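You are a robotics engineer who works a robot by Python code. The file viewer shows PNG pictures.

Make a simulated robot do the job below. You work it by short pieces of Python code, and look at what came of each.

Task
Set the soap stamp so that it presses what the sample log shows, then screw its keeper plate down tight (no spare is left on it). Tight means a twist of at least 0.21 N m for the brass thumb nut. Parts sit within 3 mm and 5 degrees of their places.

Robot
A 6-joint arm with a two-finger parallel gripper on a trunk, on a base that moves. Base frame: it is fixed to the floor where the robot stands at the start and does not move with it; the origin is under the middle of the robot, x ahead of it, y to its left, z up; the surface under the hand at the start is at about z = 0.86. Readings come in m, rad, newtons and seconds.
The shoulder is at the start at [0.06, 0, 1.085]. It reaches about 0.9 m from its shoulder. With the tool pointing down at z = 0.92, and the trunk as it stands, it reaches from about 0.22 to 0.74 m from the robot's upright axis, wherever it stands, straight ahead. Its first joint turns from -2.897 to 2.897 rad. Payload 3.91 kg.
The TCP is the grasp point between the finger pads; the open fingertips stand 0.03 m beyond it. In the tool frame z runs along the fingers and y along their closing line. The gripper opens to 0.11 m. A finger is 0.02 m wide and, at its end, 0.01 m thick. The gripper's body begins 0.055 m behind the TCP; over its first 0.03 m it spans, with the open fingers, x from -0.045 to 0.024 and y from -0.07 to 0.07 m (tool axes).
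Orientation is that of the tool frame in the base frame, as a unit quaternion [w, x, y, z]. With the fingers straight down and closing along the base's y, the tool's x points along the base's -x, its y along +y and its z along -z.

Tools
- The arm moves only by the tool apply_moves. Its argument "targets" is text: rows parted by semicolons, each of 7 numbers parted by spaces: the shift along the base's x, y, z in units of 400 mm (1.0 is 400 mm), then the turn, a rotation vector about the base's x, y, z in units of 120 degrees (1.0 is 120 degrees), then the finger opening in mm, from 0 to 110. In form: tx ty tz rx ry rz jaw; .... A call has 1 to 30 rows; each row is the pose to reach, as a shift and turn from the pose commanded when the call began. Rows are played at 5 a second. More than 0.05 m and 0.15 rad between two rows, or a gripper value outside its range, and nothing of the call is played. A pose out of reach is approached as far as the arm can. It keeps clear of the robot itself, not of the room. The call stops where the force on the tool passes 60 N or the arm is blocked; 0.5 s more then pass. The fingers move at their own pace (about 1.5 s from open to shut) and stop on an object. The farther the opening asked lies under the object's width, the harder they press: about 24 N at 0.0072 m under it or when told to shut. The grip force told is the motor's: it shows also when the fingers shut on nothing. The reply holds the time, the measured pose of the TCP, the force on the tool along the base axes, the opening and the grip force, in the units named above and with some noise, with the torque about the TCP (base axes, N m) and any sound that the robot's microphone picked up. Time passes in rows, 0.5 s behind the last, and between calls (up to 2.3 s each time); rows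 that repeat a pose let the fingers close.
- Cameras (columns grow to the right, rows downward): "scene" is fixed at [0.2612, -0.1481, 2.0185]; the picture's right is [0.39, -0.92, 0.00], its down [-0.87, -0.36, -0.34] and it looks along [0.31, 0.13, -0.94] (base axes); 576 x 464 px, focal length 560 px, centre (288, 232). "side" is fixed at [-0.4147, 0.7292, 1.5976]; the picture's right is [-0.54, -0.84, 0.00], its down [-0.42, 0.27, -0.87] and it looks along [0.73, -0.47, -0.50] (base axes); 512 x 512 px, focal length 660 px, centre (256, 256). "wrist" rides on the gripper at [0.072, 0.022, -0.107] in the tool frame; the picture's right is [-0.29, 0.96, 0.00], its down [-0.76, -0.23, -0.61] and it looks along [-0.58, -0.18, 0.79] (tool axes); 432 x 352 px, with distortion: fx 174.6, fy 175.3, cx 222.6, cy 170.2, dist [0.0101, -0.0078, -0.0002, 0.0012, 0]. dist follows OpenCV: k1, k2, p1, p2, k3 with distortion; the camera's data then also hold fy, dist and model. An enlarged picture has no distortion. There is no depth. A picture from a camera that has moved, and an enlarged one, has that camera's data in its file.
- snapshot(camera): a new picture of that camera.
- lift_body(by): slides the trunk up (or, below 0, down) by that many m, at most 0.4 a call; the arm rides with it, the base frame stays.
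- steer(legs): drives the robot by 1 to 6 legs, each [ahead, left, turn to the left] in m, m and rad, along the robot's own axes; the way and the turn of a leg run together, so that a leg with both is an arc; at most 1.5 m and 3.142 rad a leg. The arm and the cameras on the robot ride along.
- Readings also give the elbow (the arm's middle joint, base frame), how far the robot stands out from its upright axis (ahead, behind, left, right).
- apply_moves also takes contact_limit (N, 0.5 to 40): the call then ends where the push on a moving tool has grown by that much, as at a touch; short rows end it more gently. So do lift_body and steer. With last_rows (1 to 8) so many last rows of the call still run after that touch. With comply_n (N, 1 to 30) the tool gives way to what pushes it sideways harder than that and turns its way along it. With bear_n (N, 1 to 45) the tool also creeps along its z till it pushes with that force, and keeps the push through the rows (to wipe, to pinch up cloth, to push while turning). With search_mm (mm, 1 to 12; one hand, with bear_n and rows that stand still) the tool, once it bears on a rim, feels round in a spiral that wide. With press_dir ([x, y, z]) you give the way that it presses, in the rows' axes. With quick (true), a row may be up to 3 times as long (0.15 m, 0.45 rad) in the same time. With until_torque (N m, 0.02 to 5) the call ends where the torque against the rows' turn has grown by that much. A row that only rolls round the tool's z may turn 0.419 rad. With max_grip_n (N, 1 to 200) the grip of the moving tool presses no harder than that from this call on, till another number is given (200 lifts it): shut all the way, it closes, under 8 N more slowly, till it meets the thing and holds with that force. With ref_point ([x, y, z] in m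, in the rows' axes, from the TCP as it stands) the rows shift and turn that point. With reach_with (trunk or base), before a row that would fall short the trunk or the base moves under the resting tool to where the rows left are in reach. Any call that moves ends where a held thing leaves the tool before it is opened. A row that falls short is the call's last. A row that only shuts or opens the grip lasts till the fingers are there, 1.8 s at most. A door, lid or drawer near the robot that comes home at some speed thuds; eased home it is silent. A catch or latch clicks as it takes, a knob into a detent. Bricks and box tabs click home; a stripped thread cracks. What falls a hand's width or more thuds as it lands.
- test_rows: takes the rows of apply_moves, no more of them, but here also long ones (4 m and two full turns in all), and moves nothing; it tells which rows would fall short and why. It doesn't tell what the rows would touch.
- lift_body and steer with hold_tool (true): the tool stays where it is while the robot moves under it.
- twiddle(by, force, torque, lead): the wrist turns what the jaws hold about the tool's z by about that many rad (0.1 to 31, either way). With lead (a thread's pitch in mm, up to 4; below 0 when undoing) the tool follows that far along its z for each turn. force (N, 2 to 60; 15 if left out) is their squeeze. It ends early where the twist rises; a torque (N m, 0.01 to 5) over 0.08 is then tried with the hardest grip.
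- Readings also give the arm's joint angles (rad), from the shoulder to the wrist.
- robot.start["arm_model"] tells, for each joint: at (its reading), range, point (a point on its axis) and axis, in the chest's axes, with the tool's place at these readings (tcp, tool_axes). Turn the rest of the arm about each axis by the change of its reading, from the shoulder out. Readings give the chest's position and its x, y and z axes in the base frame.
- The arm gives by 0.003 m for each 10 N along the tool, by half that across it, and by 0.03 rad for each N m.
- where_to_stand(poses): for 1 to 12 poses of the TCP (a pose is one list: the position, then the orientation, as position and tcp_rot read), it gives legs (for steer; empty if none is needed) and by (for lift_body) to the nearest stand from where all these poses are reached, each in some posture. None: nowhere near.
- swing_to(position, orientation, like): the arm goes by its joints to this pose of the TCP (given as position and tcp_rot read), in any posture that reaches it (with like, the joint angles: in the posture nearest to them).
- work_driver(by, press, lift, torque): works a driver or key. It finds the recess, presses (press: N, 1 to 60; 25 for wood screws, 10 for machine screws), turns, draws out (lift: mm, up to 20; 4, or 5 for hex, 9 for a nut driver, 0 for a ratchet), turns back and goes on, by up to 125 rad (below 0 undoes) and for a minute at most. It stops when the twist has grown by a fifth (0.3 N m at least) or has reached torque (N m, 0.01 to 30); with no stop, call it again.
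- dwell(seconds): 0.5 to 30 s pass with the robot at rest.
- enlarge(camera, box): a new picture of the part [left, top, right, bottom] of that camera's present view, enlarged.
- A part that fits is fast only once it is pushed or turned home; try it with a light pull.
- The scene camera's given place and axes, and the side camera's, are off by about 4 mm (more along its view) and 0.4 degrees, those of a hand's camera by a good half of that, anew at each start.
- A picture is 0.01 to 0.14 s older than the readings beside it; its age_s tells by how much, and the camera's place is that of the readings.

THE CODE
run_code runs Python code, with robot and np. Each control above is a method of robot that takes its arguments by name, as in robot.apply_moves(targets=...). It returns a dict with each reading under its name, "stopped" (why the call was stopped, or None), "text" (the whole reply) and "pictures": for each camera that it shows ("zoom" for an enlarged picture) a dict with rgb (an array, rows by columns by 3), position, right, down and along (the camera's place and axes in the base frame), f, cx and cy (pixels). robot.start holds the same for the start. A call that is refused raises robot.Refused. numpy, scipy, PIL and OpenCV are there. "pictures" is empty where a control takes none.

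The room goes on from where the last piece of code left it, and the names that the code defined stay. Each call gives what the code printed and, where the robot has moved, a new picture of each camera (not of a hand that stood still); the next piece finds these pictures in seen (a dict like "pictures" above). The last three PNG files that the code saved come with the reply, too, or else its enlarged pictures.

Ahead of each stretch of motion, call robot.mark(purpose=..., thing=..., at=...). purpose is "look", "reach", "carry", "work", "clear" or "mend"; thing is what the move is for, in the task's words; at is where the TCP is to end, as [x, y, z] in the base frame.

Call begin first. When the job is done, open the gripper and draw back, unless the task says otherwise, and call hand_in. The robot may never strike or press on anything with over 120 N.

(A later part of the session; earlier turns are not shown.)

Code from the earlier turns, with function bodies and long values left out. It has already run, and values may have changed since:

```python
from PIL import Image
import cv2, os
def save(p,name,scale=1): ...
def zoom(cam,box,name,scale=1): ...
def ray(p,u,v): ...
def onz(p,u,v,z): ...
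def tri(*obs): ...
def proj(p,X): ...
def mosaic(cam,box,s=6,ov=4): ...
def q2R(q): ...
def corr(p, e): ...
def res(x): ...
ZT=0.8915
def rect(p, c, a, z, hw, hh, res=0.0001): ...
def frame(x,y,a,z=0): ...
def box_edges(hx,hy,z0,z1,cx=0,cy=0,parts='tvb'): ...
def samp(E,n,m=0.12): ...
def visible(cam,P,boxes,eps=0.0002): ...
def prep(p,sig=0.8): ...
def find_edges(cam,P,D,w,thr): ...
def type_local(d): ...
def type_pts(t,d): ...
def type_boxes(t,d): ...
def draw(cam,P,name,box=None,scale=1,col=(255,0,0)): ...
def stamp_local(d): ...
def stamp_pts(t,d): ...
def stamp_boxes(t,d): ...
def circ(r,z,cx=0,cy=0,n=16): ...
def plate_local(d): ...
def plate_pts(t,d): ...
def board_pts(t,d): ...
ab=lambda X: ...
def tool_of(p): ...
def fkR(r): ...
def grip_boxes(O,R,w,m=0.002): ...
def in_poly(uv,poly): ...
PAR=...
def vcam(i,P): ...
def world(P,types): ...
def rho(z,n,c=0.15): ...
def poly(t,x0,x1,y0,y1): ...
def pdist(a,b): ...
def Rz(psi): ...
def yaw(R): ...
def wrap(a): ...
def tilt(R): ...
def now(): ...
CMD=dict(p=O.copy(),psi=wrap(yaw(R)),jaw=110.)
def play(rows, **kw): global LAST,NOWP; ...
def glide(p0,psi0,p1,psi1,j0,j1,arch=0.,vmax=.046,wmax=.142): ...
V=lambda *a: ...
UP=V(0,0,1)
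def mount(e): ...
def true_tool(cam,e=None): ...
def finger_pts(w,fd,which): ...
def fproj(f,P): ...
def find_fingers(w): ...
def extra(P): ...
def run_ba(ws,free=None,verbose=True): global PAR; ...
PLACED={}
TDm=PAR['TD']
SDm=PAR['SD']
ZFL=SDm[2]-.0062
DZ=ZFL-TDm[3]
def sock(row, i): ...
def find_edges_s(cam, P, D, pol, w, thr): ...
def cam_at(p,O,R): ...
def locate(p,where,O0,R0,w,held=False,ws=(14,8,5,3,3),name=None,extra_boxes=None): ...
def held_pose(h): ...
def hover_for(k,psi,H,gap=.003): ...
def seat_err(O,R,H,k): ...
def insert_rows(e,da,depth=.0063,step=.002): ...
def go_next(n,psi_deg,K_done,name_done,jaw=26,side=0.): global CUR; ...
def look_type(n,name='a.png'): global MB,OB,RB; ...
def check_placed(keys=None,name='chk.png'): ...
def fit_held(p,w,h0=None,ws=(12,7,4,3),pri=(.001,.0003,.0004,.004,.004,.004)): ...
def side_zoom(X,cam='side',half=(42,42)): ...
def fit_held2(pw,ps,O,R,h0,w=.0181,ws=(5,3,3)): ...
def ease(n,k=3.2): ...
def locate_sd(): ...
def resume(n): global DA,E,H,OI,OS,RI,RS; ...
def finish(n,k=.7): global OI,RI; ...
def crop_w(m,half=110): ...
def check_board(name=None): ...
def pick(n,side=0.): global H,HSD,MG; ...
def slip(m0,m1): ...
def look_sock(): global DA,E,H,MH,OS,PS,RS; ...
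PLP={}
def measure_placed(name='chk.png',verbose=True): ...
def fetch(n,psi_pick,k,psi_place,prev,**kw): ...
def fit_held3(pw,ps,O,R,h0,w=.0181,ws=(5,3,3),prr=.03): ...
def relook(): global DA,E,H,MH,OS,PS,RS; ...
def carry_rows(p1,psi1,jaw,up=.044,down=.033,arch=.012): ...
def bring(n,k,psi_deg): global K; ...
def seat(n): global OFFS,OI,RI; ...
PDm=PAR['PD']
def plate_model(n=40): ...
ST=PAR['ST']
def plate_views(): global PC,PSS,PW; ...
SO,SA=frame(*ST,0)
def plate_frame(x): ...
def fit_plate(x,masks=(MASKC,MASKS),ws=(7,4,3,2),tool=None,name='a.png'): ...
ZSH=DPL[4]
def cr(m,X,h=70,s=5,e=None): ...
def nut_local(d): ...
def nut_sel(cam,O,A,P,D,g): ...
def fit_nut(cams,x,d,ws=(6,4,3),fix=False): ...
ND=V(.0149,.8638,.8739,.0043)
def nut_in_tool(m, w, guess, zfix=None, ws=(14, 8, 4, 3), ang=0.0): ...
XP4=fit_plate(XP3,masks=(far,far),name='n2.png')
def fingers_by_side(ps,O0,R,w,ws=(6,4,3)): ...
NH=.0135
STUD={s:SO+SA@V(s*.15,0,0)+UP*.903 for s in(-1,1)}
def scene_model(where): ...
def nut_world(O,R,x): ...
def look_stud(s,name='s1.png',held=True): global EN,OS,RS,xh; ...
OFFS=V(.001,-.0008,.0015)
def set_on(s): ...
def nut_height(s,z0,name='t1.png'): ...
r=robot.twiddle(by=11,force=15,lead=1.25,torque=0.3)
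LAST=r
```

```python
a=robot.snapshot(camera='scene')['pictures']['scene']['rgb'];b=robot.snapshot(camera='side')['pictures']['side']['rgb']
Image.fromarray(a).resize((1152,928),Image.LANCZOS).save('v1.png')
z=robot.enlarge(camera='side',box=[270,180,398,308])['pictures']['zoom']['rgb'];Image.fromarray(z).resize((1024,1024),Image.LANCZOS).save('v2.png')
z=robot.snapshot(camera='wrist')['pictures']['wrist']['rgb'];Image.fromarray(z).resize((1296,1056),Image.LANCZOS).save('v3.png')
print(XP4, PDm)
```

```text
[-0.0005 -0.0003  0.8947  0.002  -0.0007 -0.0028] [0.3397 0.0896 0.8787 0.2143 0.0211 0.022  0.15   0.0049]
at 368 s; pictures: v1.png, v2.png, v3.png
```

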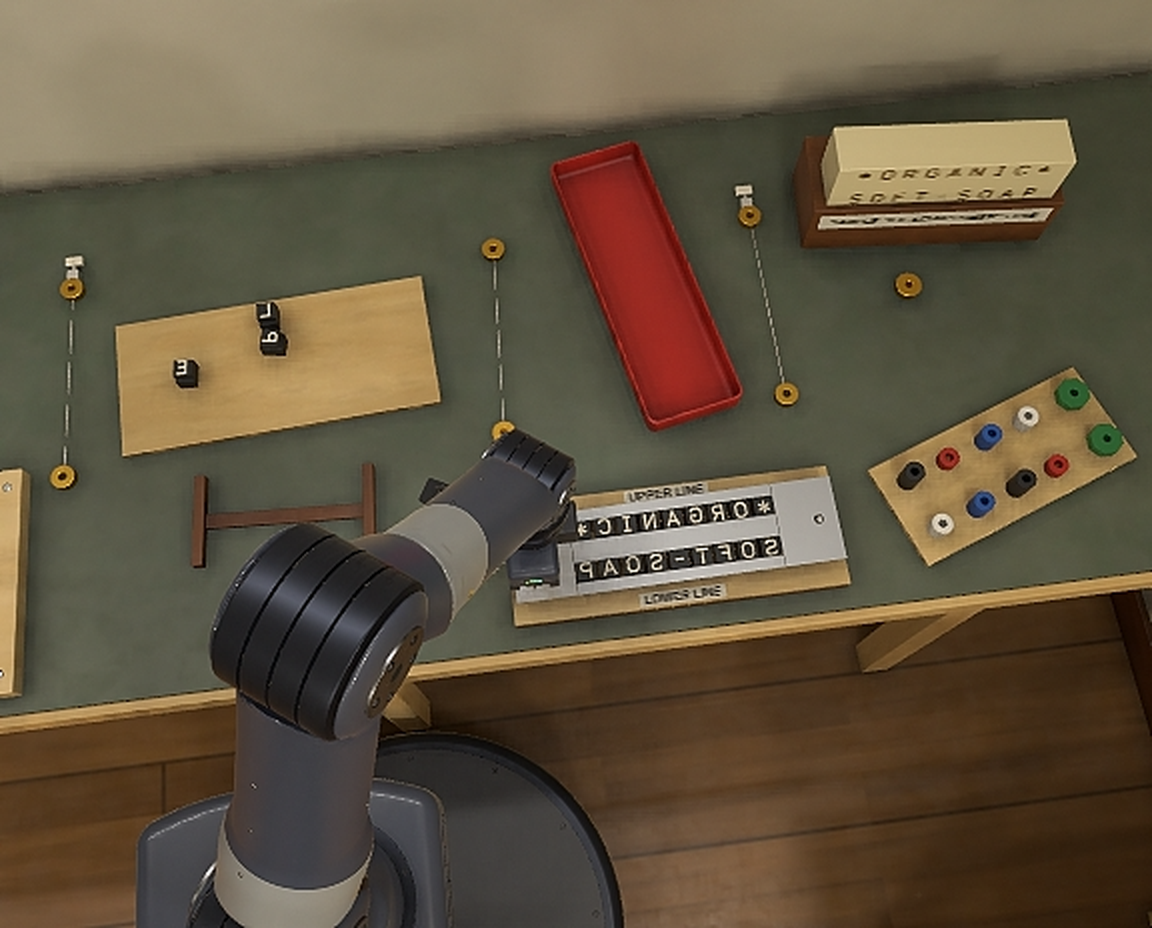

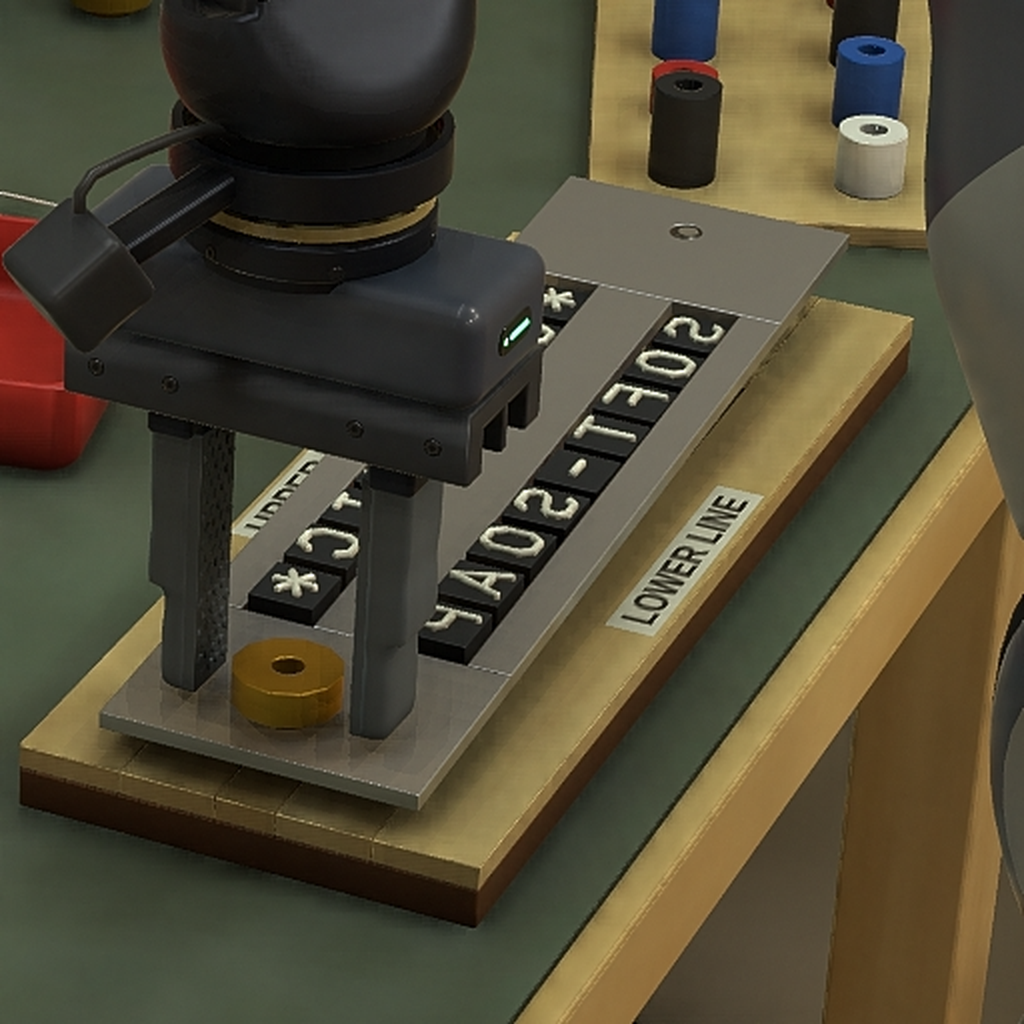

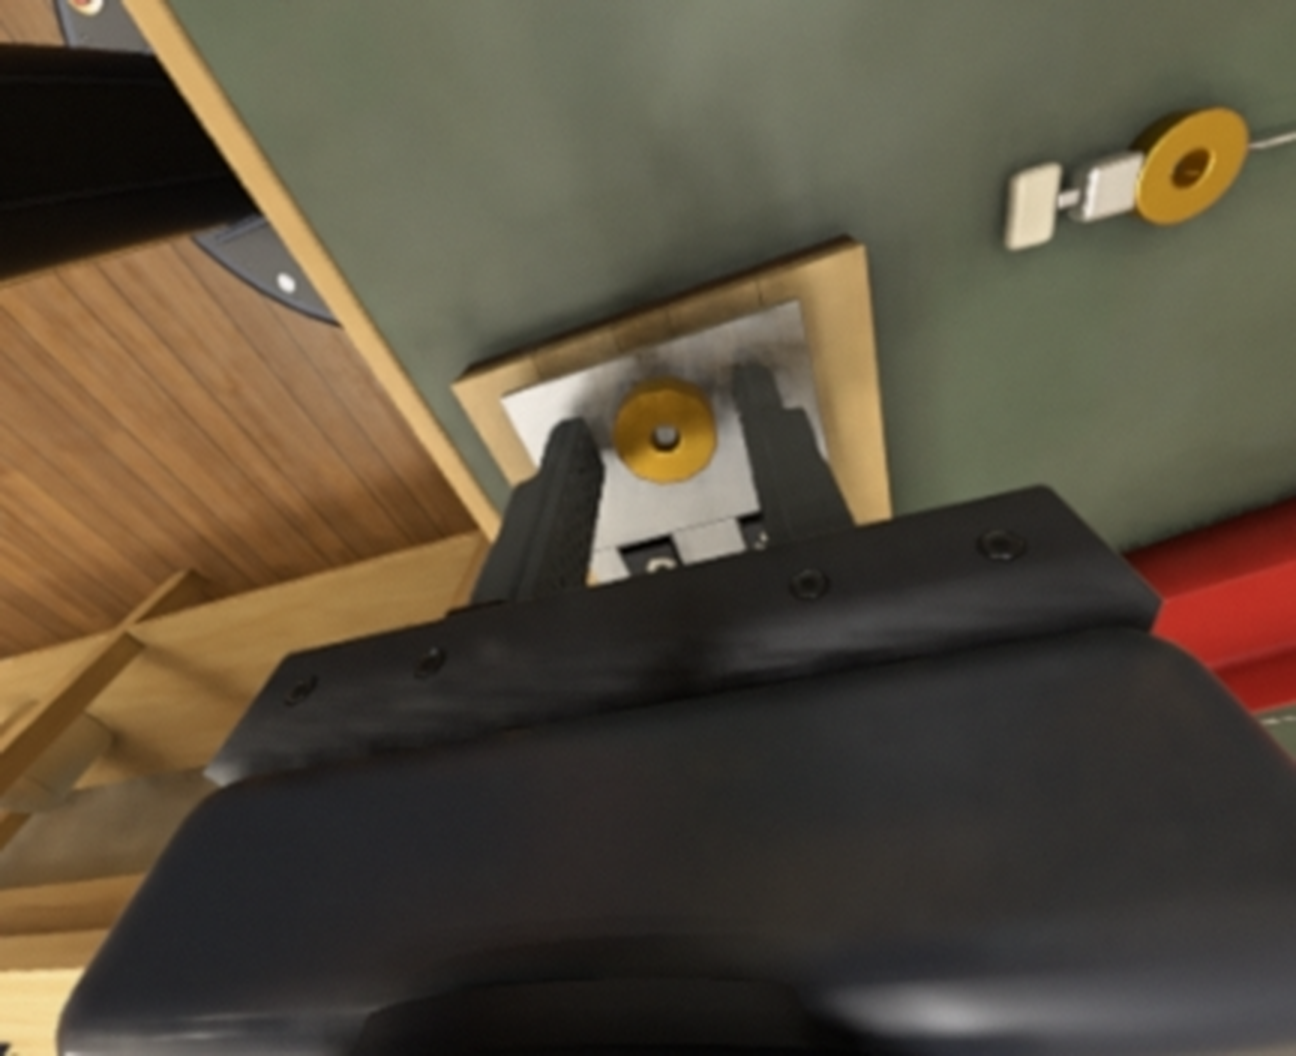

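```python
robot.mark(purpose="mend",thing="the brass thumb nut",at=[0.521,0.0095,0.9295])
r=robot.twiddle(by=-6.5,force=15,lead=-1.25);LAST=r;print(r['text'])
zl=nut_height(-1,.9072)
z=robot.enlarge(camera='side',box=[270,180,398,308])['pictures']['zoom']['rgb'];Image.fromarray(z).resize((1024,1024),Image.LANCZOS).save('v2.png')
```

```text
time_s: 390.1
position: [0.5215, 0.0098, 0.9299]
tcp_rot: [0.002, 0.912, -0.411, -0.009]
wrist_force: [0.5, 0.3, -0.1]
mean force: [-0.2, 0.05, 0.18]
ft_torque: [0.02, -0.01, 0.03]
gripper_width: 0.0422
finger_force: 0.1
joint angles: [0.621, 0.602, 0.0, 1.794, 0.002, 0.764, -2.4]
elbow: [0.3211, 0.0282, 1.4023]
trunk travel left (down, up): [-0.525, 0.065]
robot x, y, heading: [0.0854, 0.0187, 0.513]
stands out: [0.435, 0.296, 0.296, 0.326]
chest position: [0.09, 0.0201, 1.0851]
chest axes: [[0.8685, 0.4957, -0.0005], [-0.4957, 0.8685, 0.0001], [0.0005, 0.0002, 1.0]]
fingers rolled: -6.493
strokes: 3
 nut top z 0.9084  gap to plate 0.16 mm  score 30.1 n 96
at 390 s; pictures: scene, wrist, side, t1.png, v2.png
```

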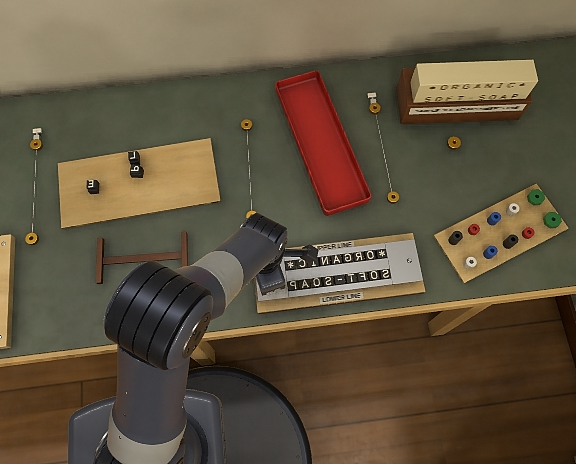

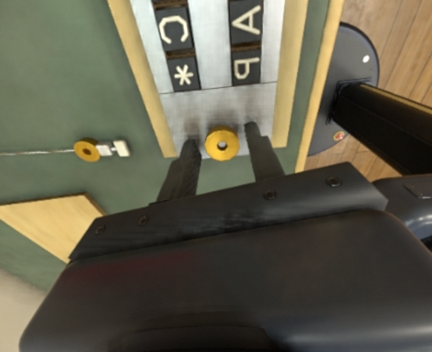

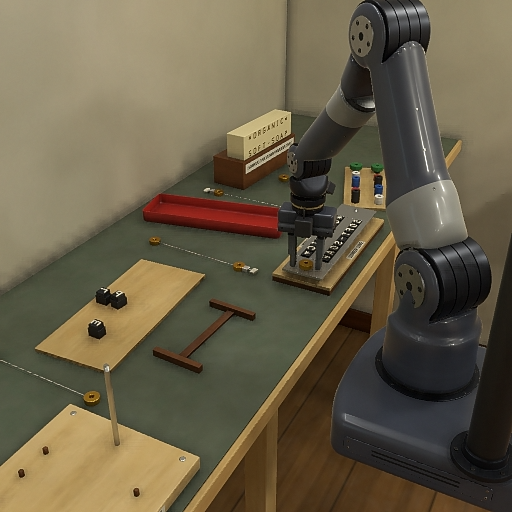

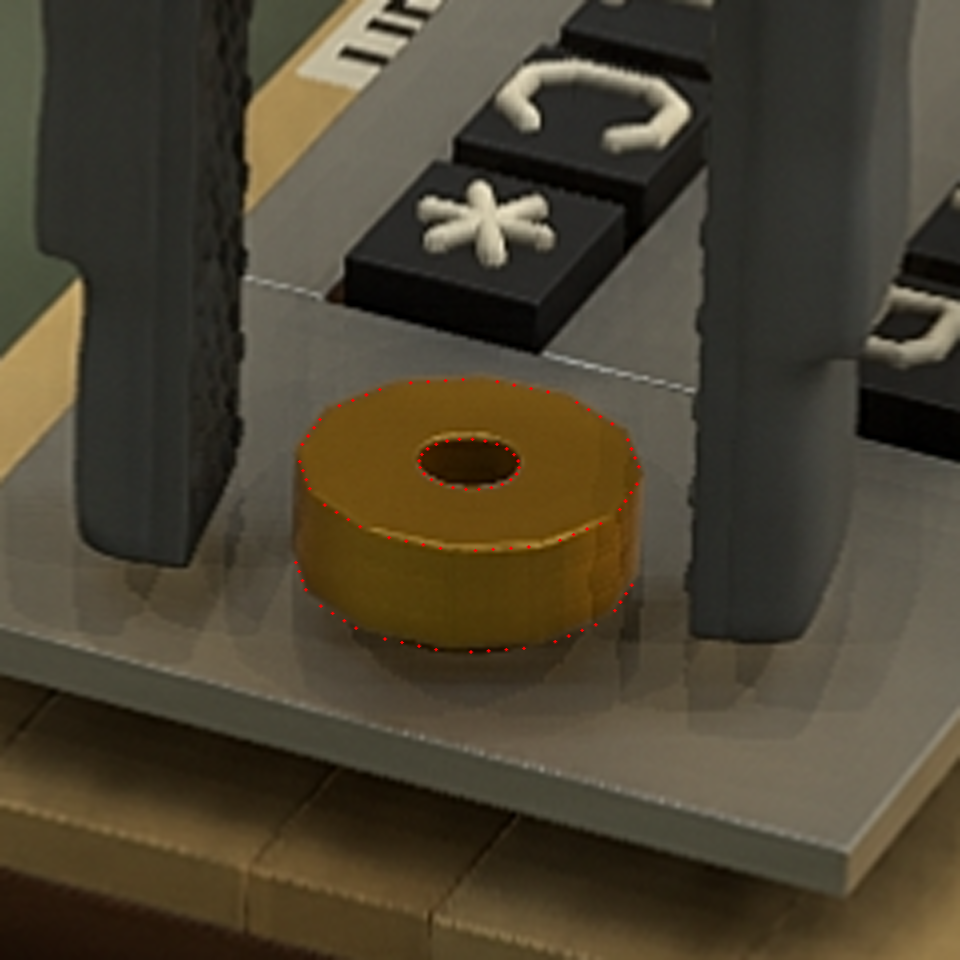

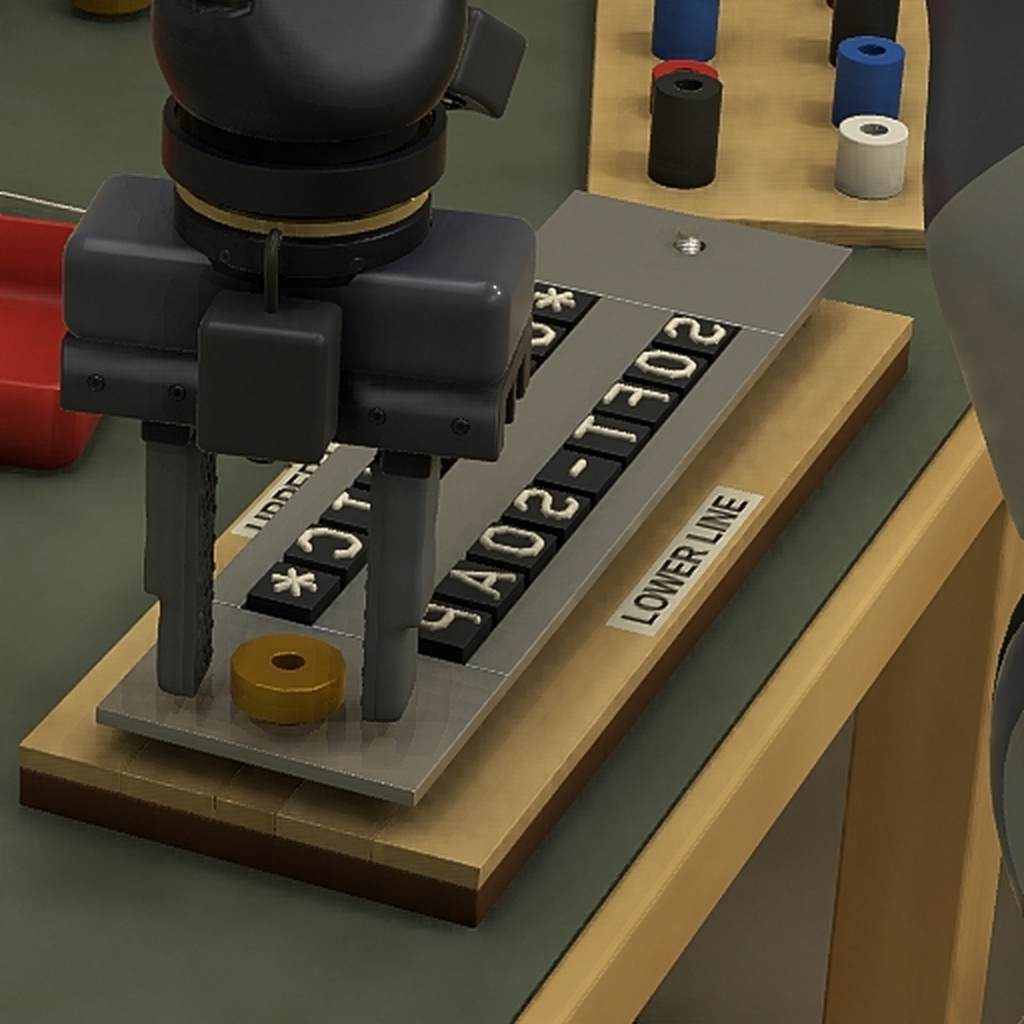

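```python
plate_views()
mc=np.array([[0,0],[450,0],[450,260],[270,400],[0,420]],float)
ms=np.array([[0,0],[420,0],[420,340],[345,350],[345,570],[100,570],[0,400]],float)
XP6=fit_plate(XP4.copy(),masks=(mc,ms))
print(XP6)
```

```text
plate in stamp axes: mm [ -0.76  -0.44 896.49] mrad [  0.06 -20.82  -3.64] pts [346, 301] med 0.29
  hole -1 [ -0.65   0.1  889.37]
  hole 1 [ -0.71  -0.99 895.61]
[-0.0008 -0.0004  0.8965  0.0001 -0.0208 -0.0036]
at 390 s; pictures: a.png, b.png
```

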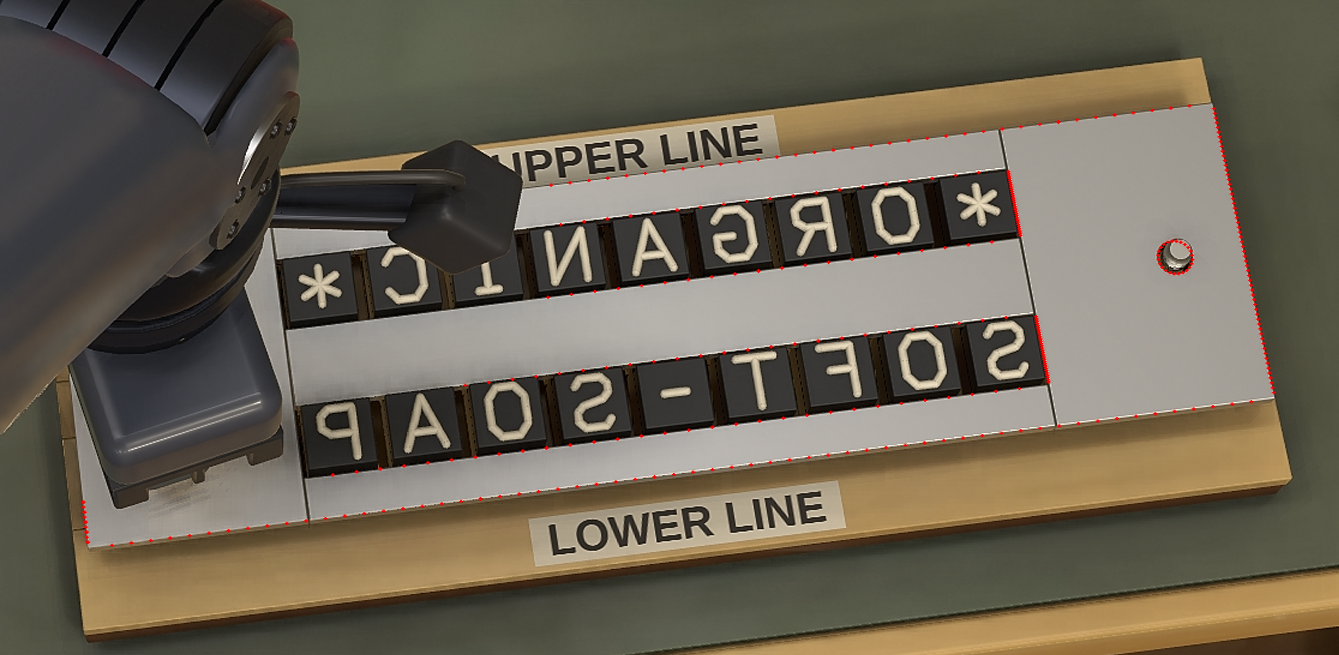

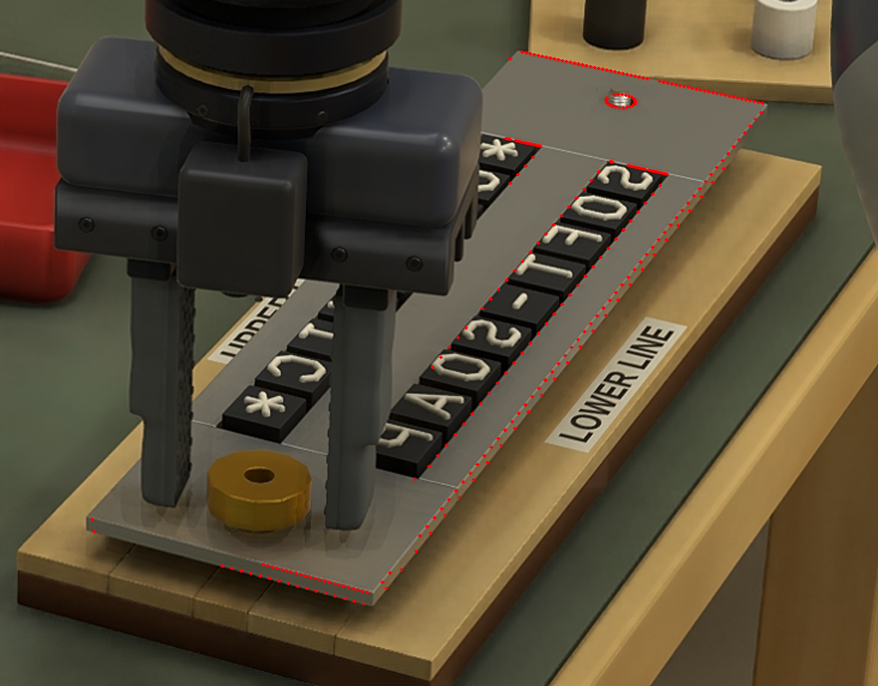

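```python
def zz(cam,box,name,n=960):
    z=robot.enlarge(camera=cam,box=box)['pictures']['zoom']['rgb'];im=Image.fromarray(z);im.resize((n,int(n*im.size[1]/im.size[0])),Image.LANCZOS).save(name)
zz('side',[332,198,388,254],'v1.png')
zz('scene',[364,232,428,296],'v2.png')
zz('wrist',[140,0,300,170],'v3.png')
import os,time
fs=sorted([(os.path.getmtime(f),f) for f in os.listdir('.') if f.endswith('.png')])
print([f for t,f in fs[-30:]])
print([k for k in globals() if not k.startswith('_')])
```

```text
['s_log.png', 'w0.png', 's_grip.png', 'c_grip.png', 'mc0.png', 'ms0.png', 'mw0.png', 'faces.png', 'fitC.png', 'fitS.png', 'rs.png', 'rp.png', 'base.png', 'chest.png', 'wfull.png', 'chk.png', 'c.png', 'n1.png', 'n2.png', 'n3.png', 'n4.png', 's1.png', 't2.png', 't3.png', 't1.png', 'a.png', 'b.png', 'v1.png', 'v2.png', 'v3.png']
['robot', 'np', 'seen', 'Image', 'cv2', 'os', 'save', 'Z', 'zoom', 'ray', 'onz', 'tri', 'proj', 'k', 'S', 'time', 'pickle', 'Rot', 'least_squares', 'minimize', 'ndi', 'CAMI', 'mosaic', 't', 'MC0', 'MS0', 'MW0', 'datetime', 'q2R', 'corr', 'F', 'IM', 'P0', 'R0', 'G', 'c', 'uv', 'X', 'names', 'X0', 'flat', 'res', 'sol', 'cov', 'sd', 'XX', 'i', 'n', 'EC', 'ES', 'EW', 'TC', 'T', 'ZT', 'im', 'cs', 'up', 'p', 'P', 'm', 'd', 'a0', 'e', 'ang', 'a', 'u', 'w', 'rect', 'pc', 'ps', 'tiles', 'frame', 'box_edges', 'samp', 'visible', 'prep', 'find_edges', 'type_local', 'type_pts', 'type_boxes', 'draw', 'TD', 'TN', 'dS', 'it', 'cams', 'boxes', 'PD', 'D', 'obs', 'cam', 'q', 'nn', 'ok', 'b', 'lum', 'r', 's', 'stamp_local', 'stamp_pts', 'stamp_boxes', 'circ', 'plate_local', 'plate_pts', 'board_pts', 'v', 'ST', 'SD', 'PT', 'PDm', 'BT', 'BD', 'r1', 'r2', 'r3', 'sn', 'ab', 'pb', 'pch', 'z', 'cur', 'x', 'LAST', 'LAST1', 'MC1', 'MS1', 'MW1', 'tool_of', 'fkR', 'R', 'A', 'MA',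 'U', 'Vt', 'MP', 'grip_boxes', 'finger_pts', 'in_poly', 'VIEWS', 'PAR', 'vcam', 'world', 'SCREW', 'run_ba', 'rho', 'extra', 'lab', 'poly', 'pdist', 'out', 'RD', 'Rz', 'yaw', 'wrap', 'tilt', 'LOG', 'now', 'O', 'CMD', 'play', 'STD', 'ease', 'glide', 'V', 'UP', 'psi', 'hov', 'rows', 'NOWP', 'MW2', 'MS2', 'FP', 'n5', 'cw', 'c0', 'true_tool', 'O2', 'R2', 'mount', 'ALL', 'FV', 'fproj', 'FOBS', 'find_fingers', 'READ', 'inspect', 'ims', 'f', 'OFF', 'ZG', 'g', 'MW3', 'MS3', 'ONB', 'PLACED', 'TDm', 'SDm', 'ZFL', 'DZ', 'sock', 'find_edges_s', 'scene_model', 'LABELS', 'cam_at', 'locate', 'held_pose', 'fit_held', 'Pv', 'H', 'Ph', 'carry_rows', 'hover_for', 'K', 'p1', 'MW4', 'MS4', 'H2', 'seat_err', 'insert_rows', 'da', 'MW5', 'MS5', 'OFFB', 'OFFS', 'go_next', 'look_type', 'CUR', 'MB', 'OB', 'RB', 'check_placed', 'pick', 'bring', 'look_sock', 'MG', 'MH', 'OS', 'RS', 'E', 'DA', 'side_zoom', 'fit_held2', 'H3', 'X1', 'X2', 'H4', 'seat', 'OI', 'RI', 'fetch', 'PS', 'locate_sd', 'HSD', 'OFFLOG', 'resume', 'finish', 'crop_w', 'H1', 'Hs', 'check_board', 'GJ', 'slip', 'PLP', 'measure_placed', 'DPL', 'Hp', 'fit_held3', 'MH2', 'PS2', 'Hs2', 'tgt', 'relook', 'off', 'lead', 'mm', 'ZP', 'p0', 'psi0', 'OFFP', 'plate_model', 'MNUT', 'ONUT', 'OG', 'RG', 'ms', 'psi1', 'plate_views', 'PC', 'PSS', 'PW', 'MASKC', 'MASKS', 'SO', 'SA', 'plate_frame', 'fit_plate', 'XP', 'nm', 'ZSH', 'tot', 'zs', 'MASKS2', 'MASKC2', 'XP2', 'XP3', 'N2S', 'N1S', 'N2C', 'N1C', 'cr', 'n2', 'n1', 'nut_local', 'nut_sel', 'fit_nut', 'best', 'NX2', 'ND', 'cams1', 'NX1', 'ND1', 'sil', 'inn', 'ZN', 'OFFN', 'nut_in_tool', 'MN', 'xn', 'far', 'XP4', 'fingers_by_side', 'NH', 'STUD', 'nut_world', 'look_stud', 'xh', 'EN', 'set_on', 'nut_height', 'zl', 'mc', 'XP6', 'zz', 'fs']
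at 390 s; pictures: v1.png, v2.png, v3.png
```

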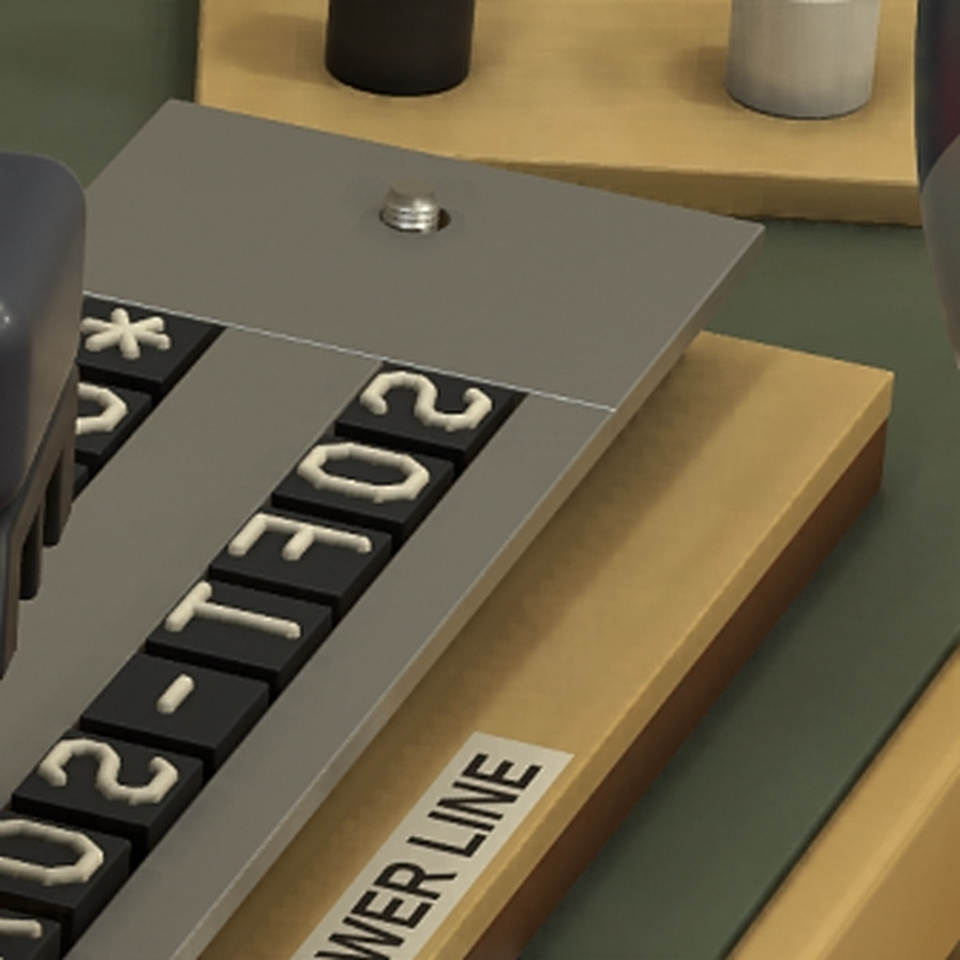

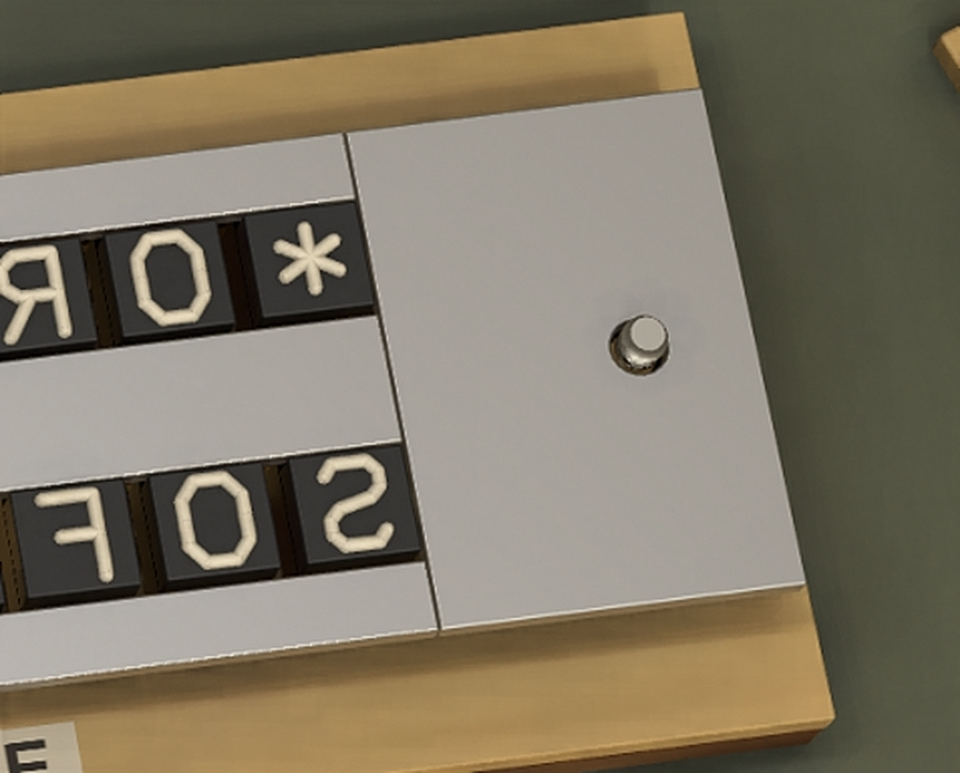

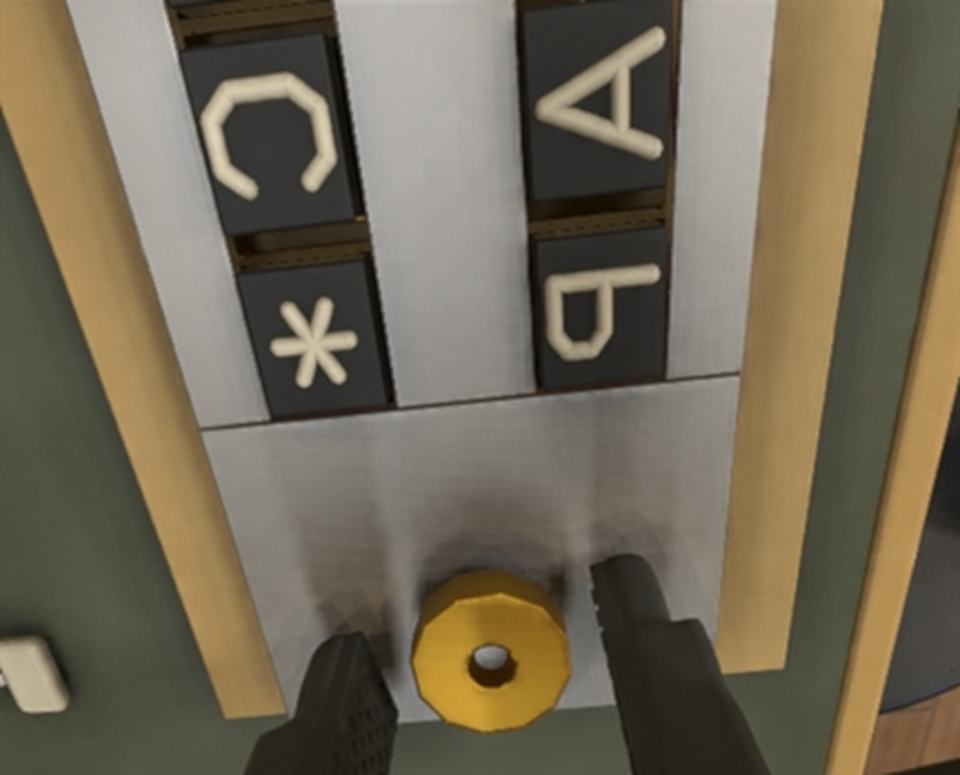

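```python
robot.mark(purpose="mend",thing="the brass thumb nut",at=[0.521,0.0095,0.931])
r=robot.twiddle(by=-5.0,force=15,lead=-1.25);LAST=r;print(r['text'])
zl=nut_height(-1,.9084)
plate_views()
XP7=fit_plate(XP4*.6+XP6*.4,masks=(mc,ms))
```

```text
time_s: 419.9
position: [0.5218, 0.0096, 0.9295]
tcp_rot: [-0.01, -0.474, 0.881, 0.008]
wrist_force: [0.5, -0.3, -0.3]
mean force: [-0.1, -0.11, 0.34]
ft_torque: [0.0, -0.01, -0.05]
gripper_width: 0.0422
finger_force: 0.0
joint angles: [0.621, 0.602, 0.0, 1.791, 0.002, 0.771, -1.091]
elbow: [0.3211, 0.0282, 1.4023]
trunk travel left (down, up): [-0.525, 0.065]
robot x, y, heading: [0.0854, 0.0187, 0.513]
stands out: [0.436, 0.296, 0.296, 0.296]
chest position: [0.0899, 0.0201, 1.0851]
chest axes: [[0.8685, 0.4957, -0.0005], [-0.4957, 0.8685, 0.0001], [0.0005, 0.0002, 1.0]]
fingers rolled: -4.992
strokes: 3
 nut top z 0.9098  gap to plate 1.56 mm  score 24.0 n 16
 plate in stamp axes: mm [ -0.74  -0.43 896.38] mrad [ -1.67 -20.86  -3.48] pts [342, 277] med 0.28
  hole -1 [ -0.63   0.08 889.26]
  hole 1 [ -0.69  -0.96 895.51]
at 420 s; pictures: scene, wrist, side, t1.png, a.png, b.png
```

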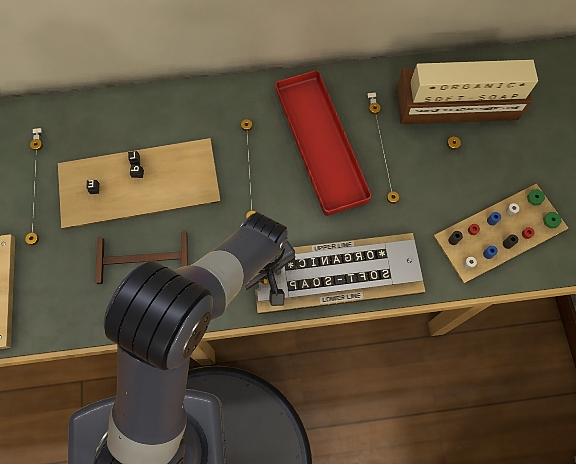

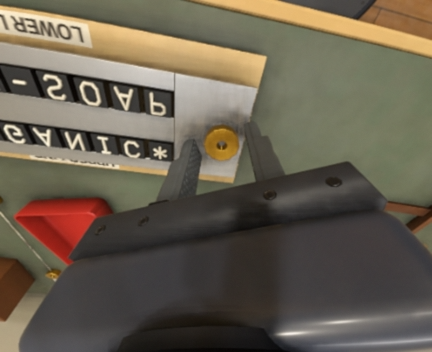

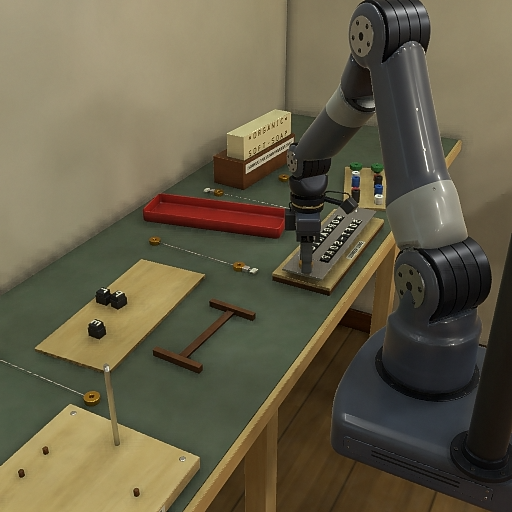

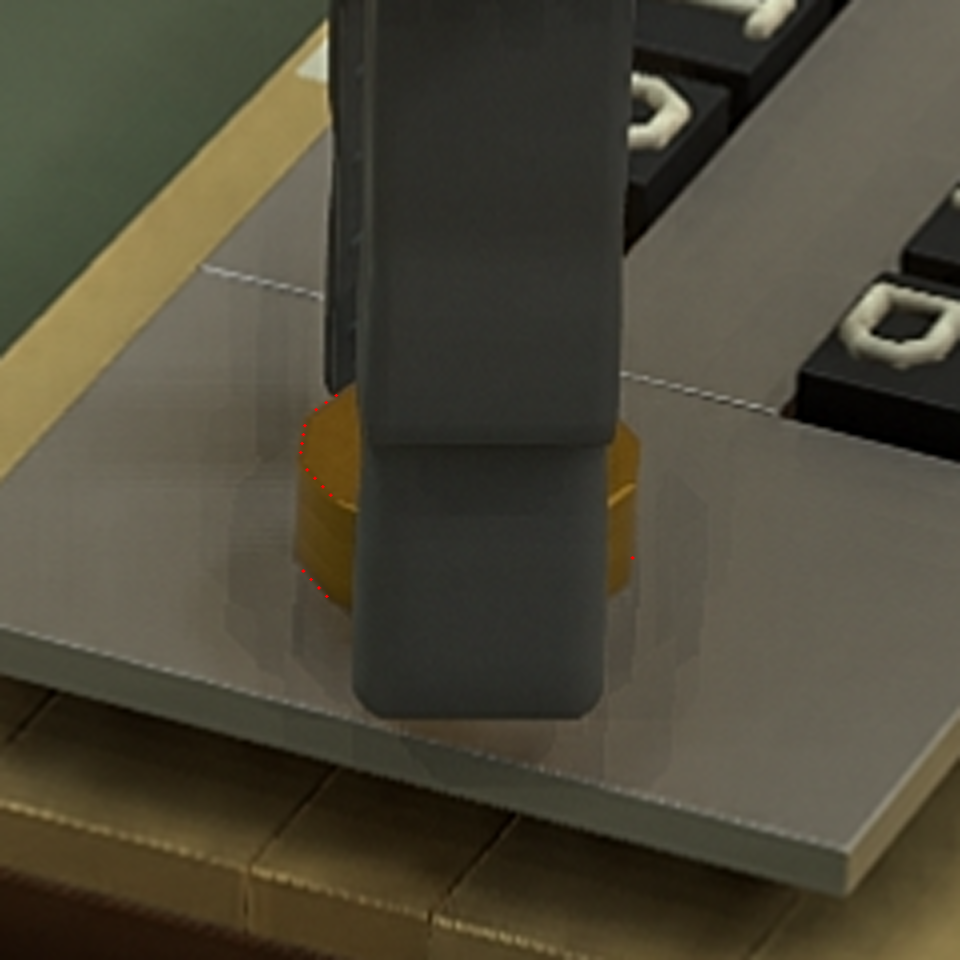

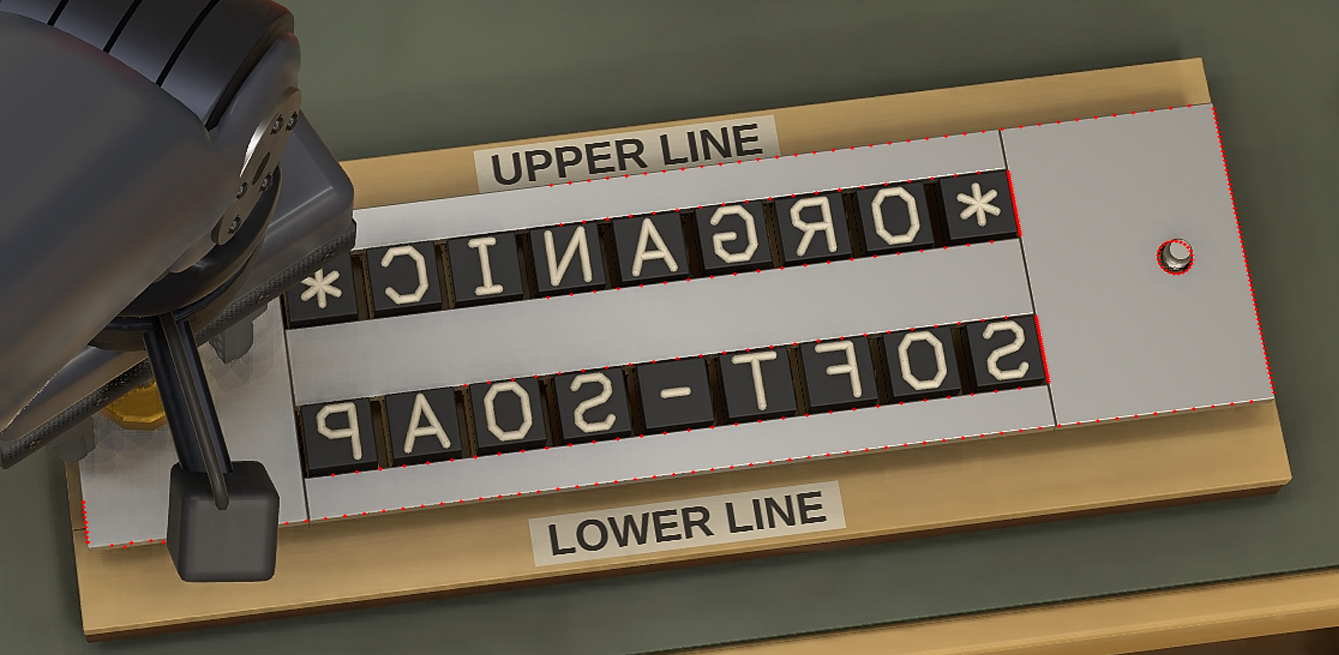

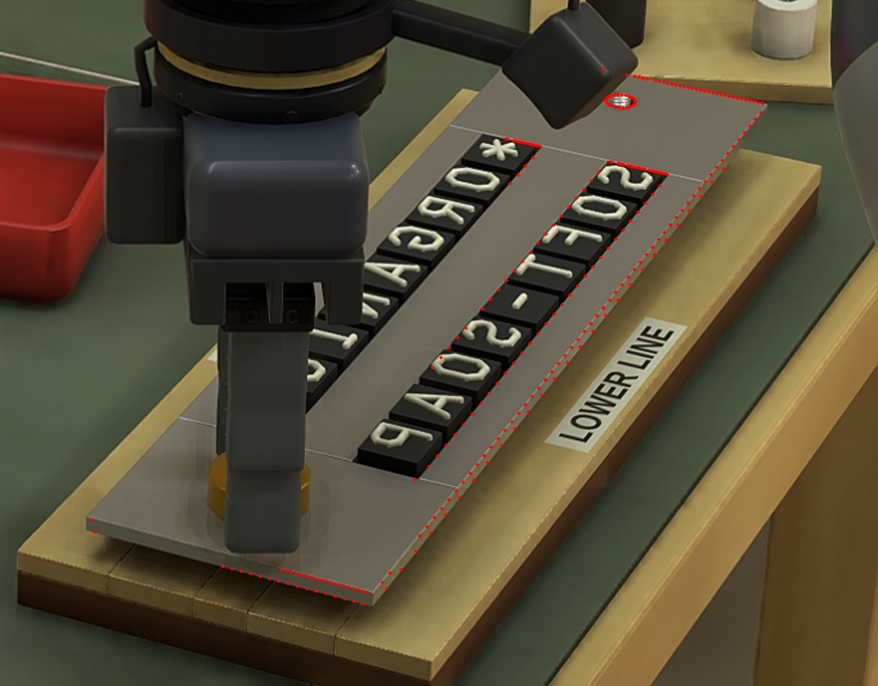

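```python
print('TDm',TDm,'SDm',SDm,'ZFL',ZFL,'ZSH',ZSH,'ZT',ZT,'DZ',DZ)
print({k:np.round(v,4) if isinstance(v,np.ndarray) else v for k,v in PLACED.items()})
zz('side',[82,278,138,344],'v1.png')
```

```text
TDm [0.0197 0.0256 0.0187 0.8682 0.8854 0.8946] SDm [0.3498 0.1298 0.8786 0.0211 0.0271 0.024  0.022  0.0065 0.8604] ZFL 0.872437939062096 ZSH 0.8898317508607541 ZT 0.8915 DZ 0.004193401304470434
{(1, 0): '*1', (1, 1): 'O1', (1, 2): 'R', (1, 3): 'G', (1, 4): 'A1', (1, 5): 'N', (1, 6): 'I', (1, 7): 'C', (1, 8): '*2', (-1, 0): 'S2', (-1, 1): 'O3', (-1, 2): 'F', (-1, 3): 'T', (-1, 4): '-', (-1, 5): 'S1', (-1, 6): 'O2', (-1, 7): 'A2', (-1, 8): 'P2'}
at 420 s; pictures: v1.png
```

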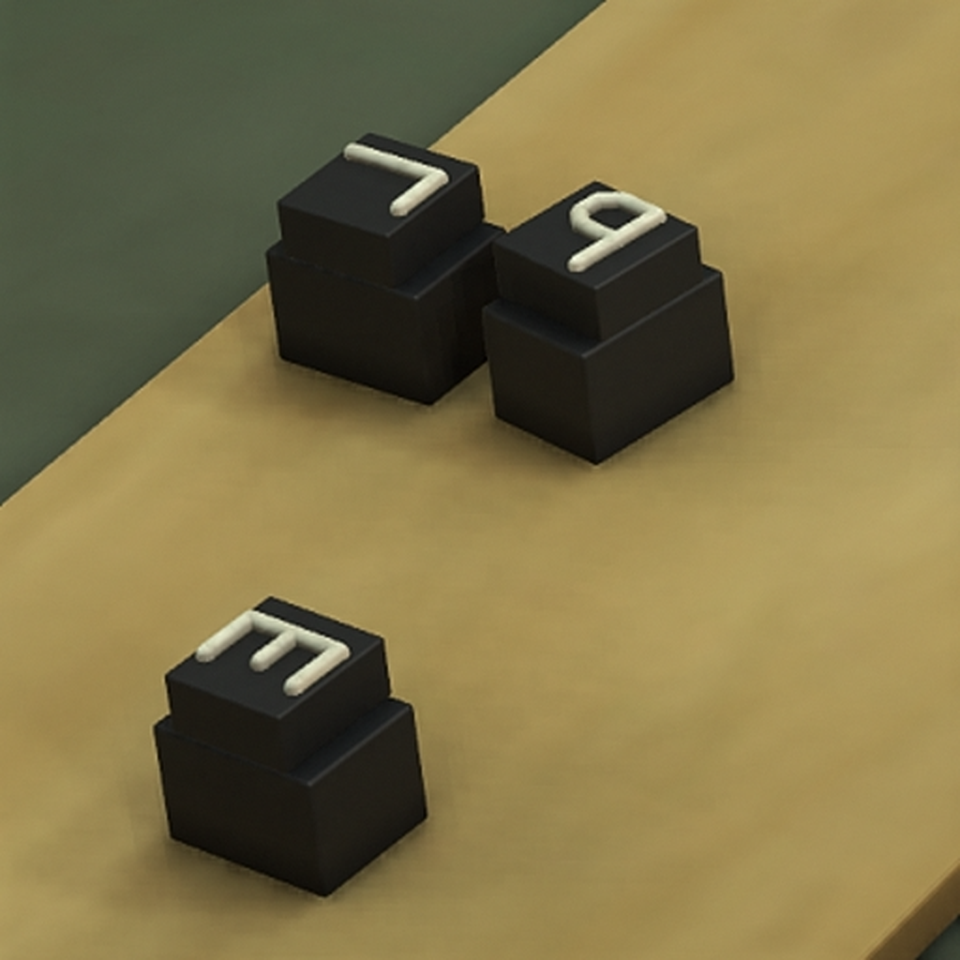

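```python
old=np.array(Image.open('chk.png').convert('RGB'));print(old.shape, os.path.getmtime('chk.png')-time.time())
mnew=mosaic('scene',[278,238,400,305]);new=np.array(Image.fromarray(np.clip(mnew['rgb'],0,255).astype(np.uint8)).resize((old.shape[1],old.shape[0]),Image.BICUBIC))
camn=corr(prep(mnew),PAR['EC']);sc=old.shape[1]/mnew['rgb'].shape[1]
go=cv2.cvtColor(old,cv2.COLOR_RGB2GRAY).astype(np.float32);gn=cv2.cvtColor(new,cv2.COLOR_RGB2GRAY).astype(np.float32)
for k in PLACED:
    X=V(*sock(*k)[:2],.8995);uv=(proj(camn,X[None])[0]+.5)*sc-.5;u,v=np.round(uv).astype(int);h=40
    t=go[v-h:v+h,u-h:u+h];s_=gn[v-h-14:v+h+14,u-h-14:u+h+14]
    if s_.shape!=(2*h+28,2*h+28):print(PLACED[k],'edge');continue
    R_=cv2.matchTemplate(s_,t,cv2.TM_CCOEFF_NORMED);j,i=np.unravel_index(R_.argmax(),R_.shape)
    if 0<j<28 and 0<i<28:
        dj=.5*(R_[j-1,i]-R_[j+1,i])/(R_[j-1,i]-2*R_[j,i]+R_[j+1,i]);di=.5*(R_[j,i-1]-R_[j,i+1])/(R_[j,i-1]-2*R_[j,i]+R_[j,i+1])
    else:di=dj=0
    d_=V(i+di-14,j+dj-14)/sc
    J=np.stack([(proj(camn,(X+SA[:,a]*.001)[None])[0]-proj(camn,X[None])[0]) for a in(0,1)],1)
    e0=SA.T@V(*(PLP[k][:2]-sock(*k)[:2]),0)*1000
    print('%3s shift mm'%PLACED[k],np.round(np.linalg.solve(J,d_),2),'ncc %.2f'%R_.max(),' was at',np.round(e0[:2],2),'%.1f deg'%np.degrees(PLP[k][2]-ST[2]))
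Image.fromarray(np.vstack([old[100:700],new[100:700]])).save('v1.png')
```

```text
(804, 1464, 3) -1068.2481710910797
 *1 shift mm [ 0.01 -0.3 ] ncc 0.98  was at [0.01 0.32] 0.9 deg
 O1 shift mm [0.02 0.13] ncc 0.99  was at [-0.54 -0.46] 1.1 deg
  R shift mm [0.02 0.04] ncc 1.00  was at [-0.51 -0.48] 0.8 deg
  G shift mm [-0.01 -0.12] ncc 0.99  was at [0.16 0.28] 1.2 deg
 A1 shift mm [0. 0.] ncc 1.00  was at [ 0.03 -0.42] 0.6 deg
  N shift mm [-0.   -0.01] ncc 1.00  was at [-0.15 -0.41] 0.6 deg
  I shift mm [0.01 0.05] ncc 1.00  was at [-0.2 -0.4] 0.7 deg
  C shift mm [-0.07 -0.03] ncc 0.99  was at [ 0.1  -0.01] -0.3 deg
 *2 shift mm [-0.1  0.2] ncc 0.90  was at [-0.31 -0.43] -1.0 deg
 S2 shift mm [-0.05 -0.5 ] ncc 0.99  was at [-0.21  0.51] 0.4 deg
 O3 shift mm [ 0.04 -0.44] ncc 0.99  was at [-0.48  0.48] 0.5 deg
  F shift mm [-0.01 -0.23] ncc 0.99  was at [-0.44  0.33] 1.0 deg
  T shift mm [ 0.01 -0.01] ncc 1.00  was at [ 0.01 -0.18] 0.7 deg
  - shift mm [ 0.01 -0.01] ncc 1.00  was at [ 0.21 -0.32] 0.5 deg
 S1 shift mm [ 0.01 -0.01] ncc 1.00  was at [ 0.47 -0.24] 0.8 deg
 O2 shift mm [ 0.02 -0.27] ncc 0.99  was at [0.09 0.57] 0.8 deg
 A2 shift mm [ 0.06 -0.36] ncc 0.99  was at [-0.16  0.56] 0.5 deg
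 P2 shift mm [-0.37 -0.45] ncc 0.98  was at [-0.45  0.49] -2.1 deg
at 420 s; pictures: v1.png
```

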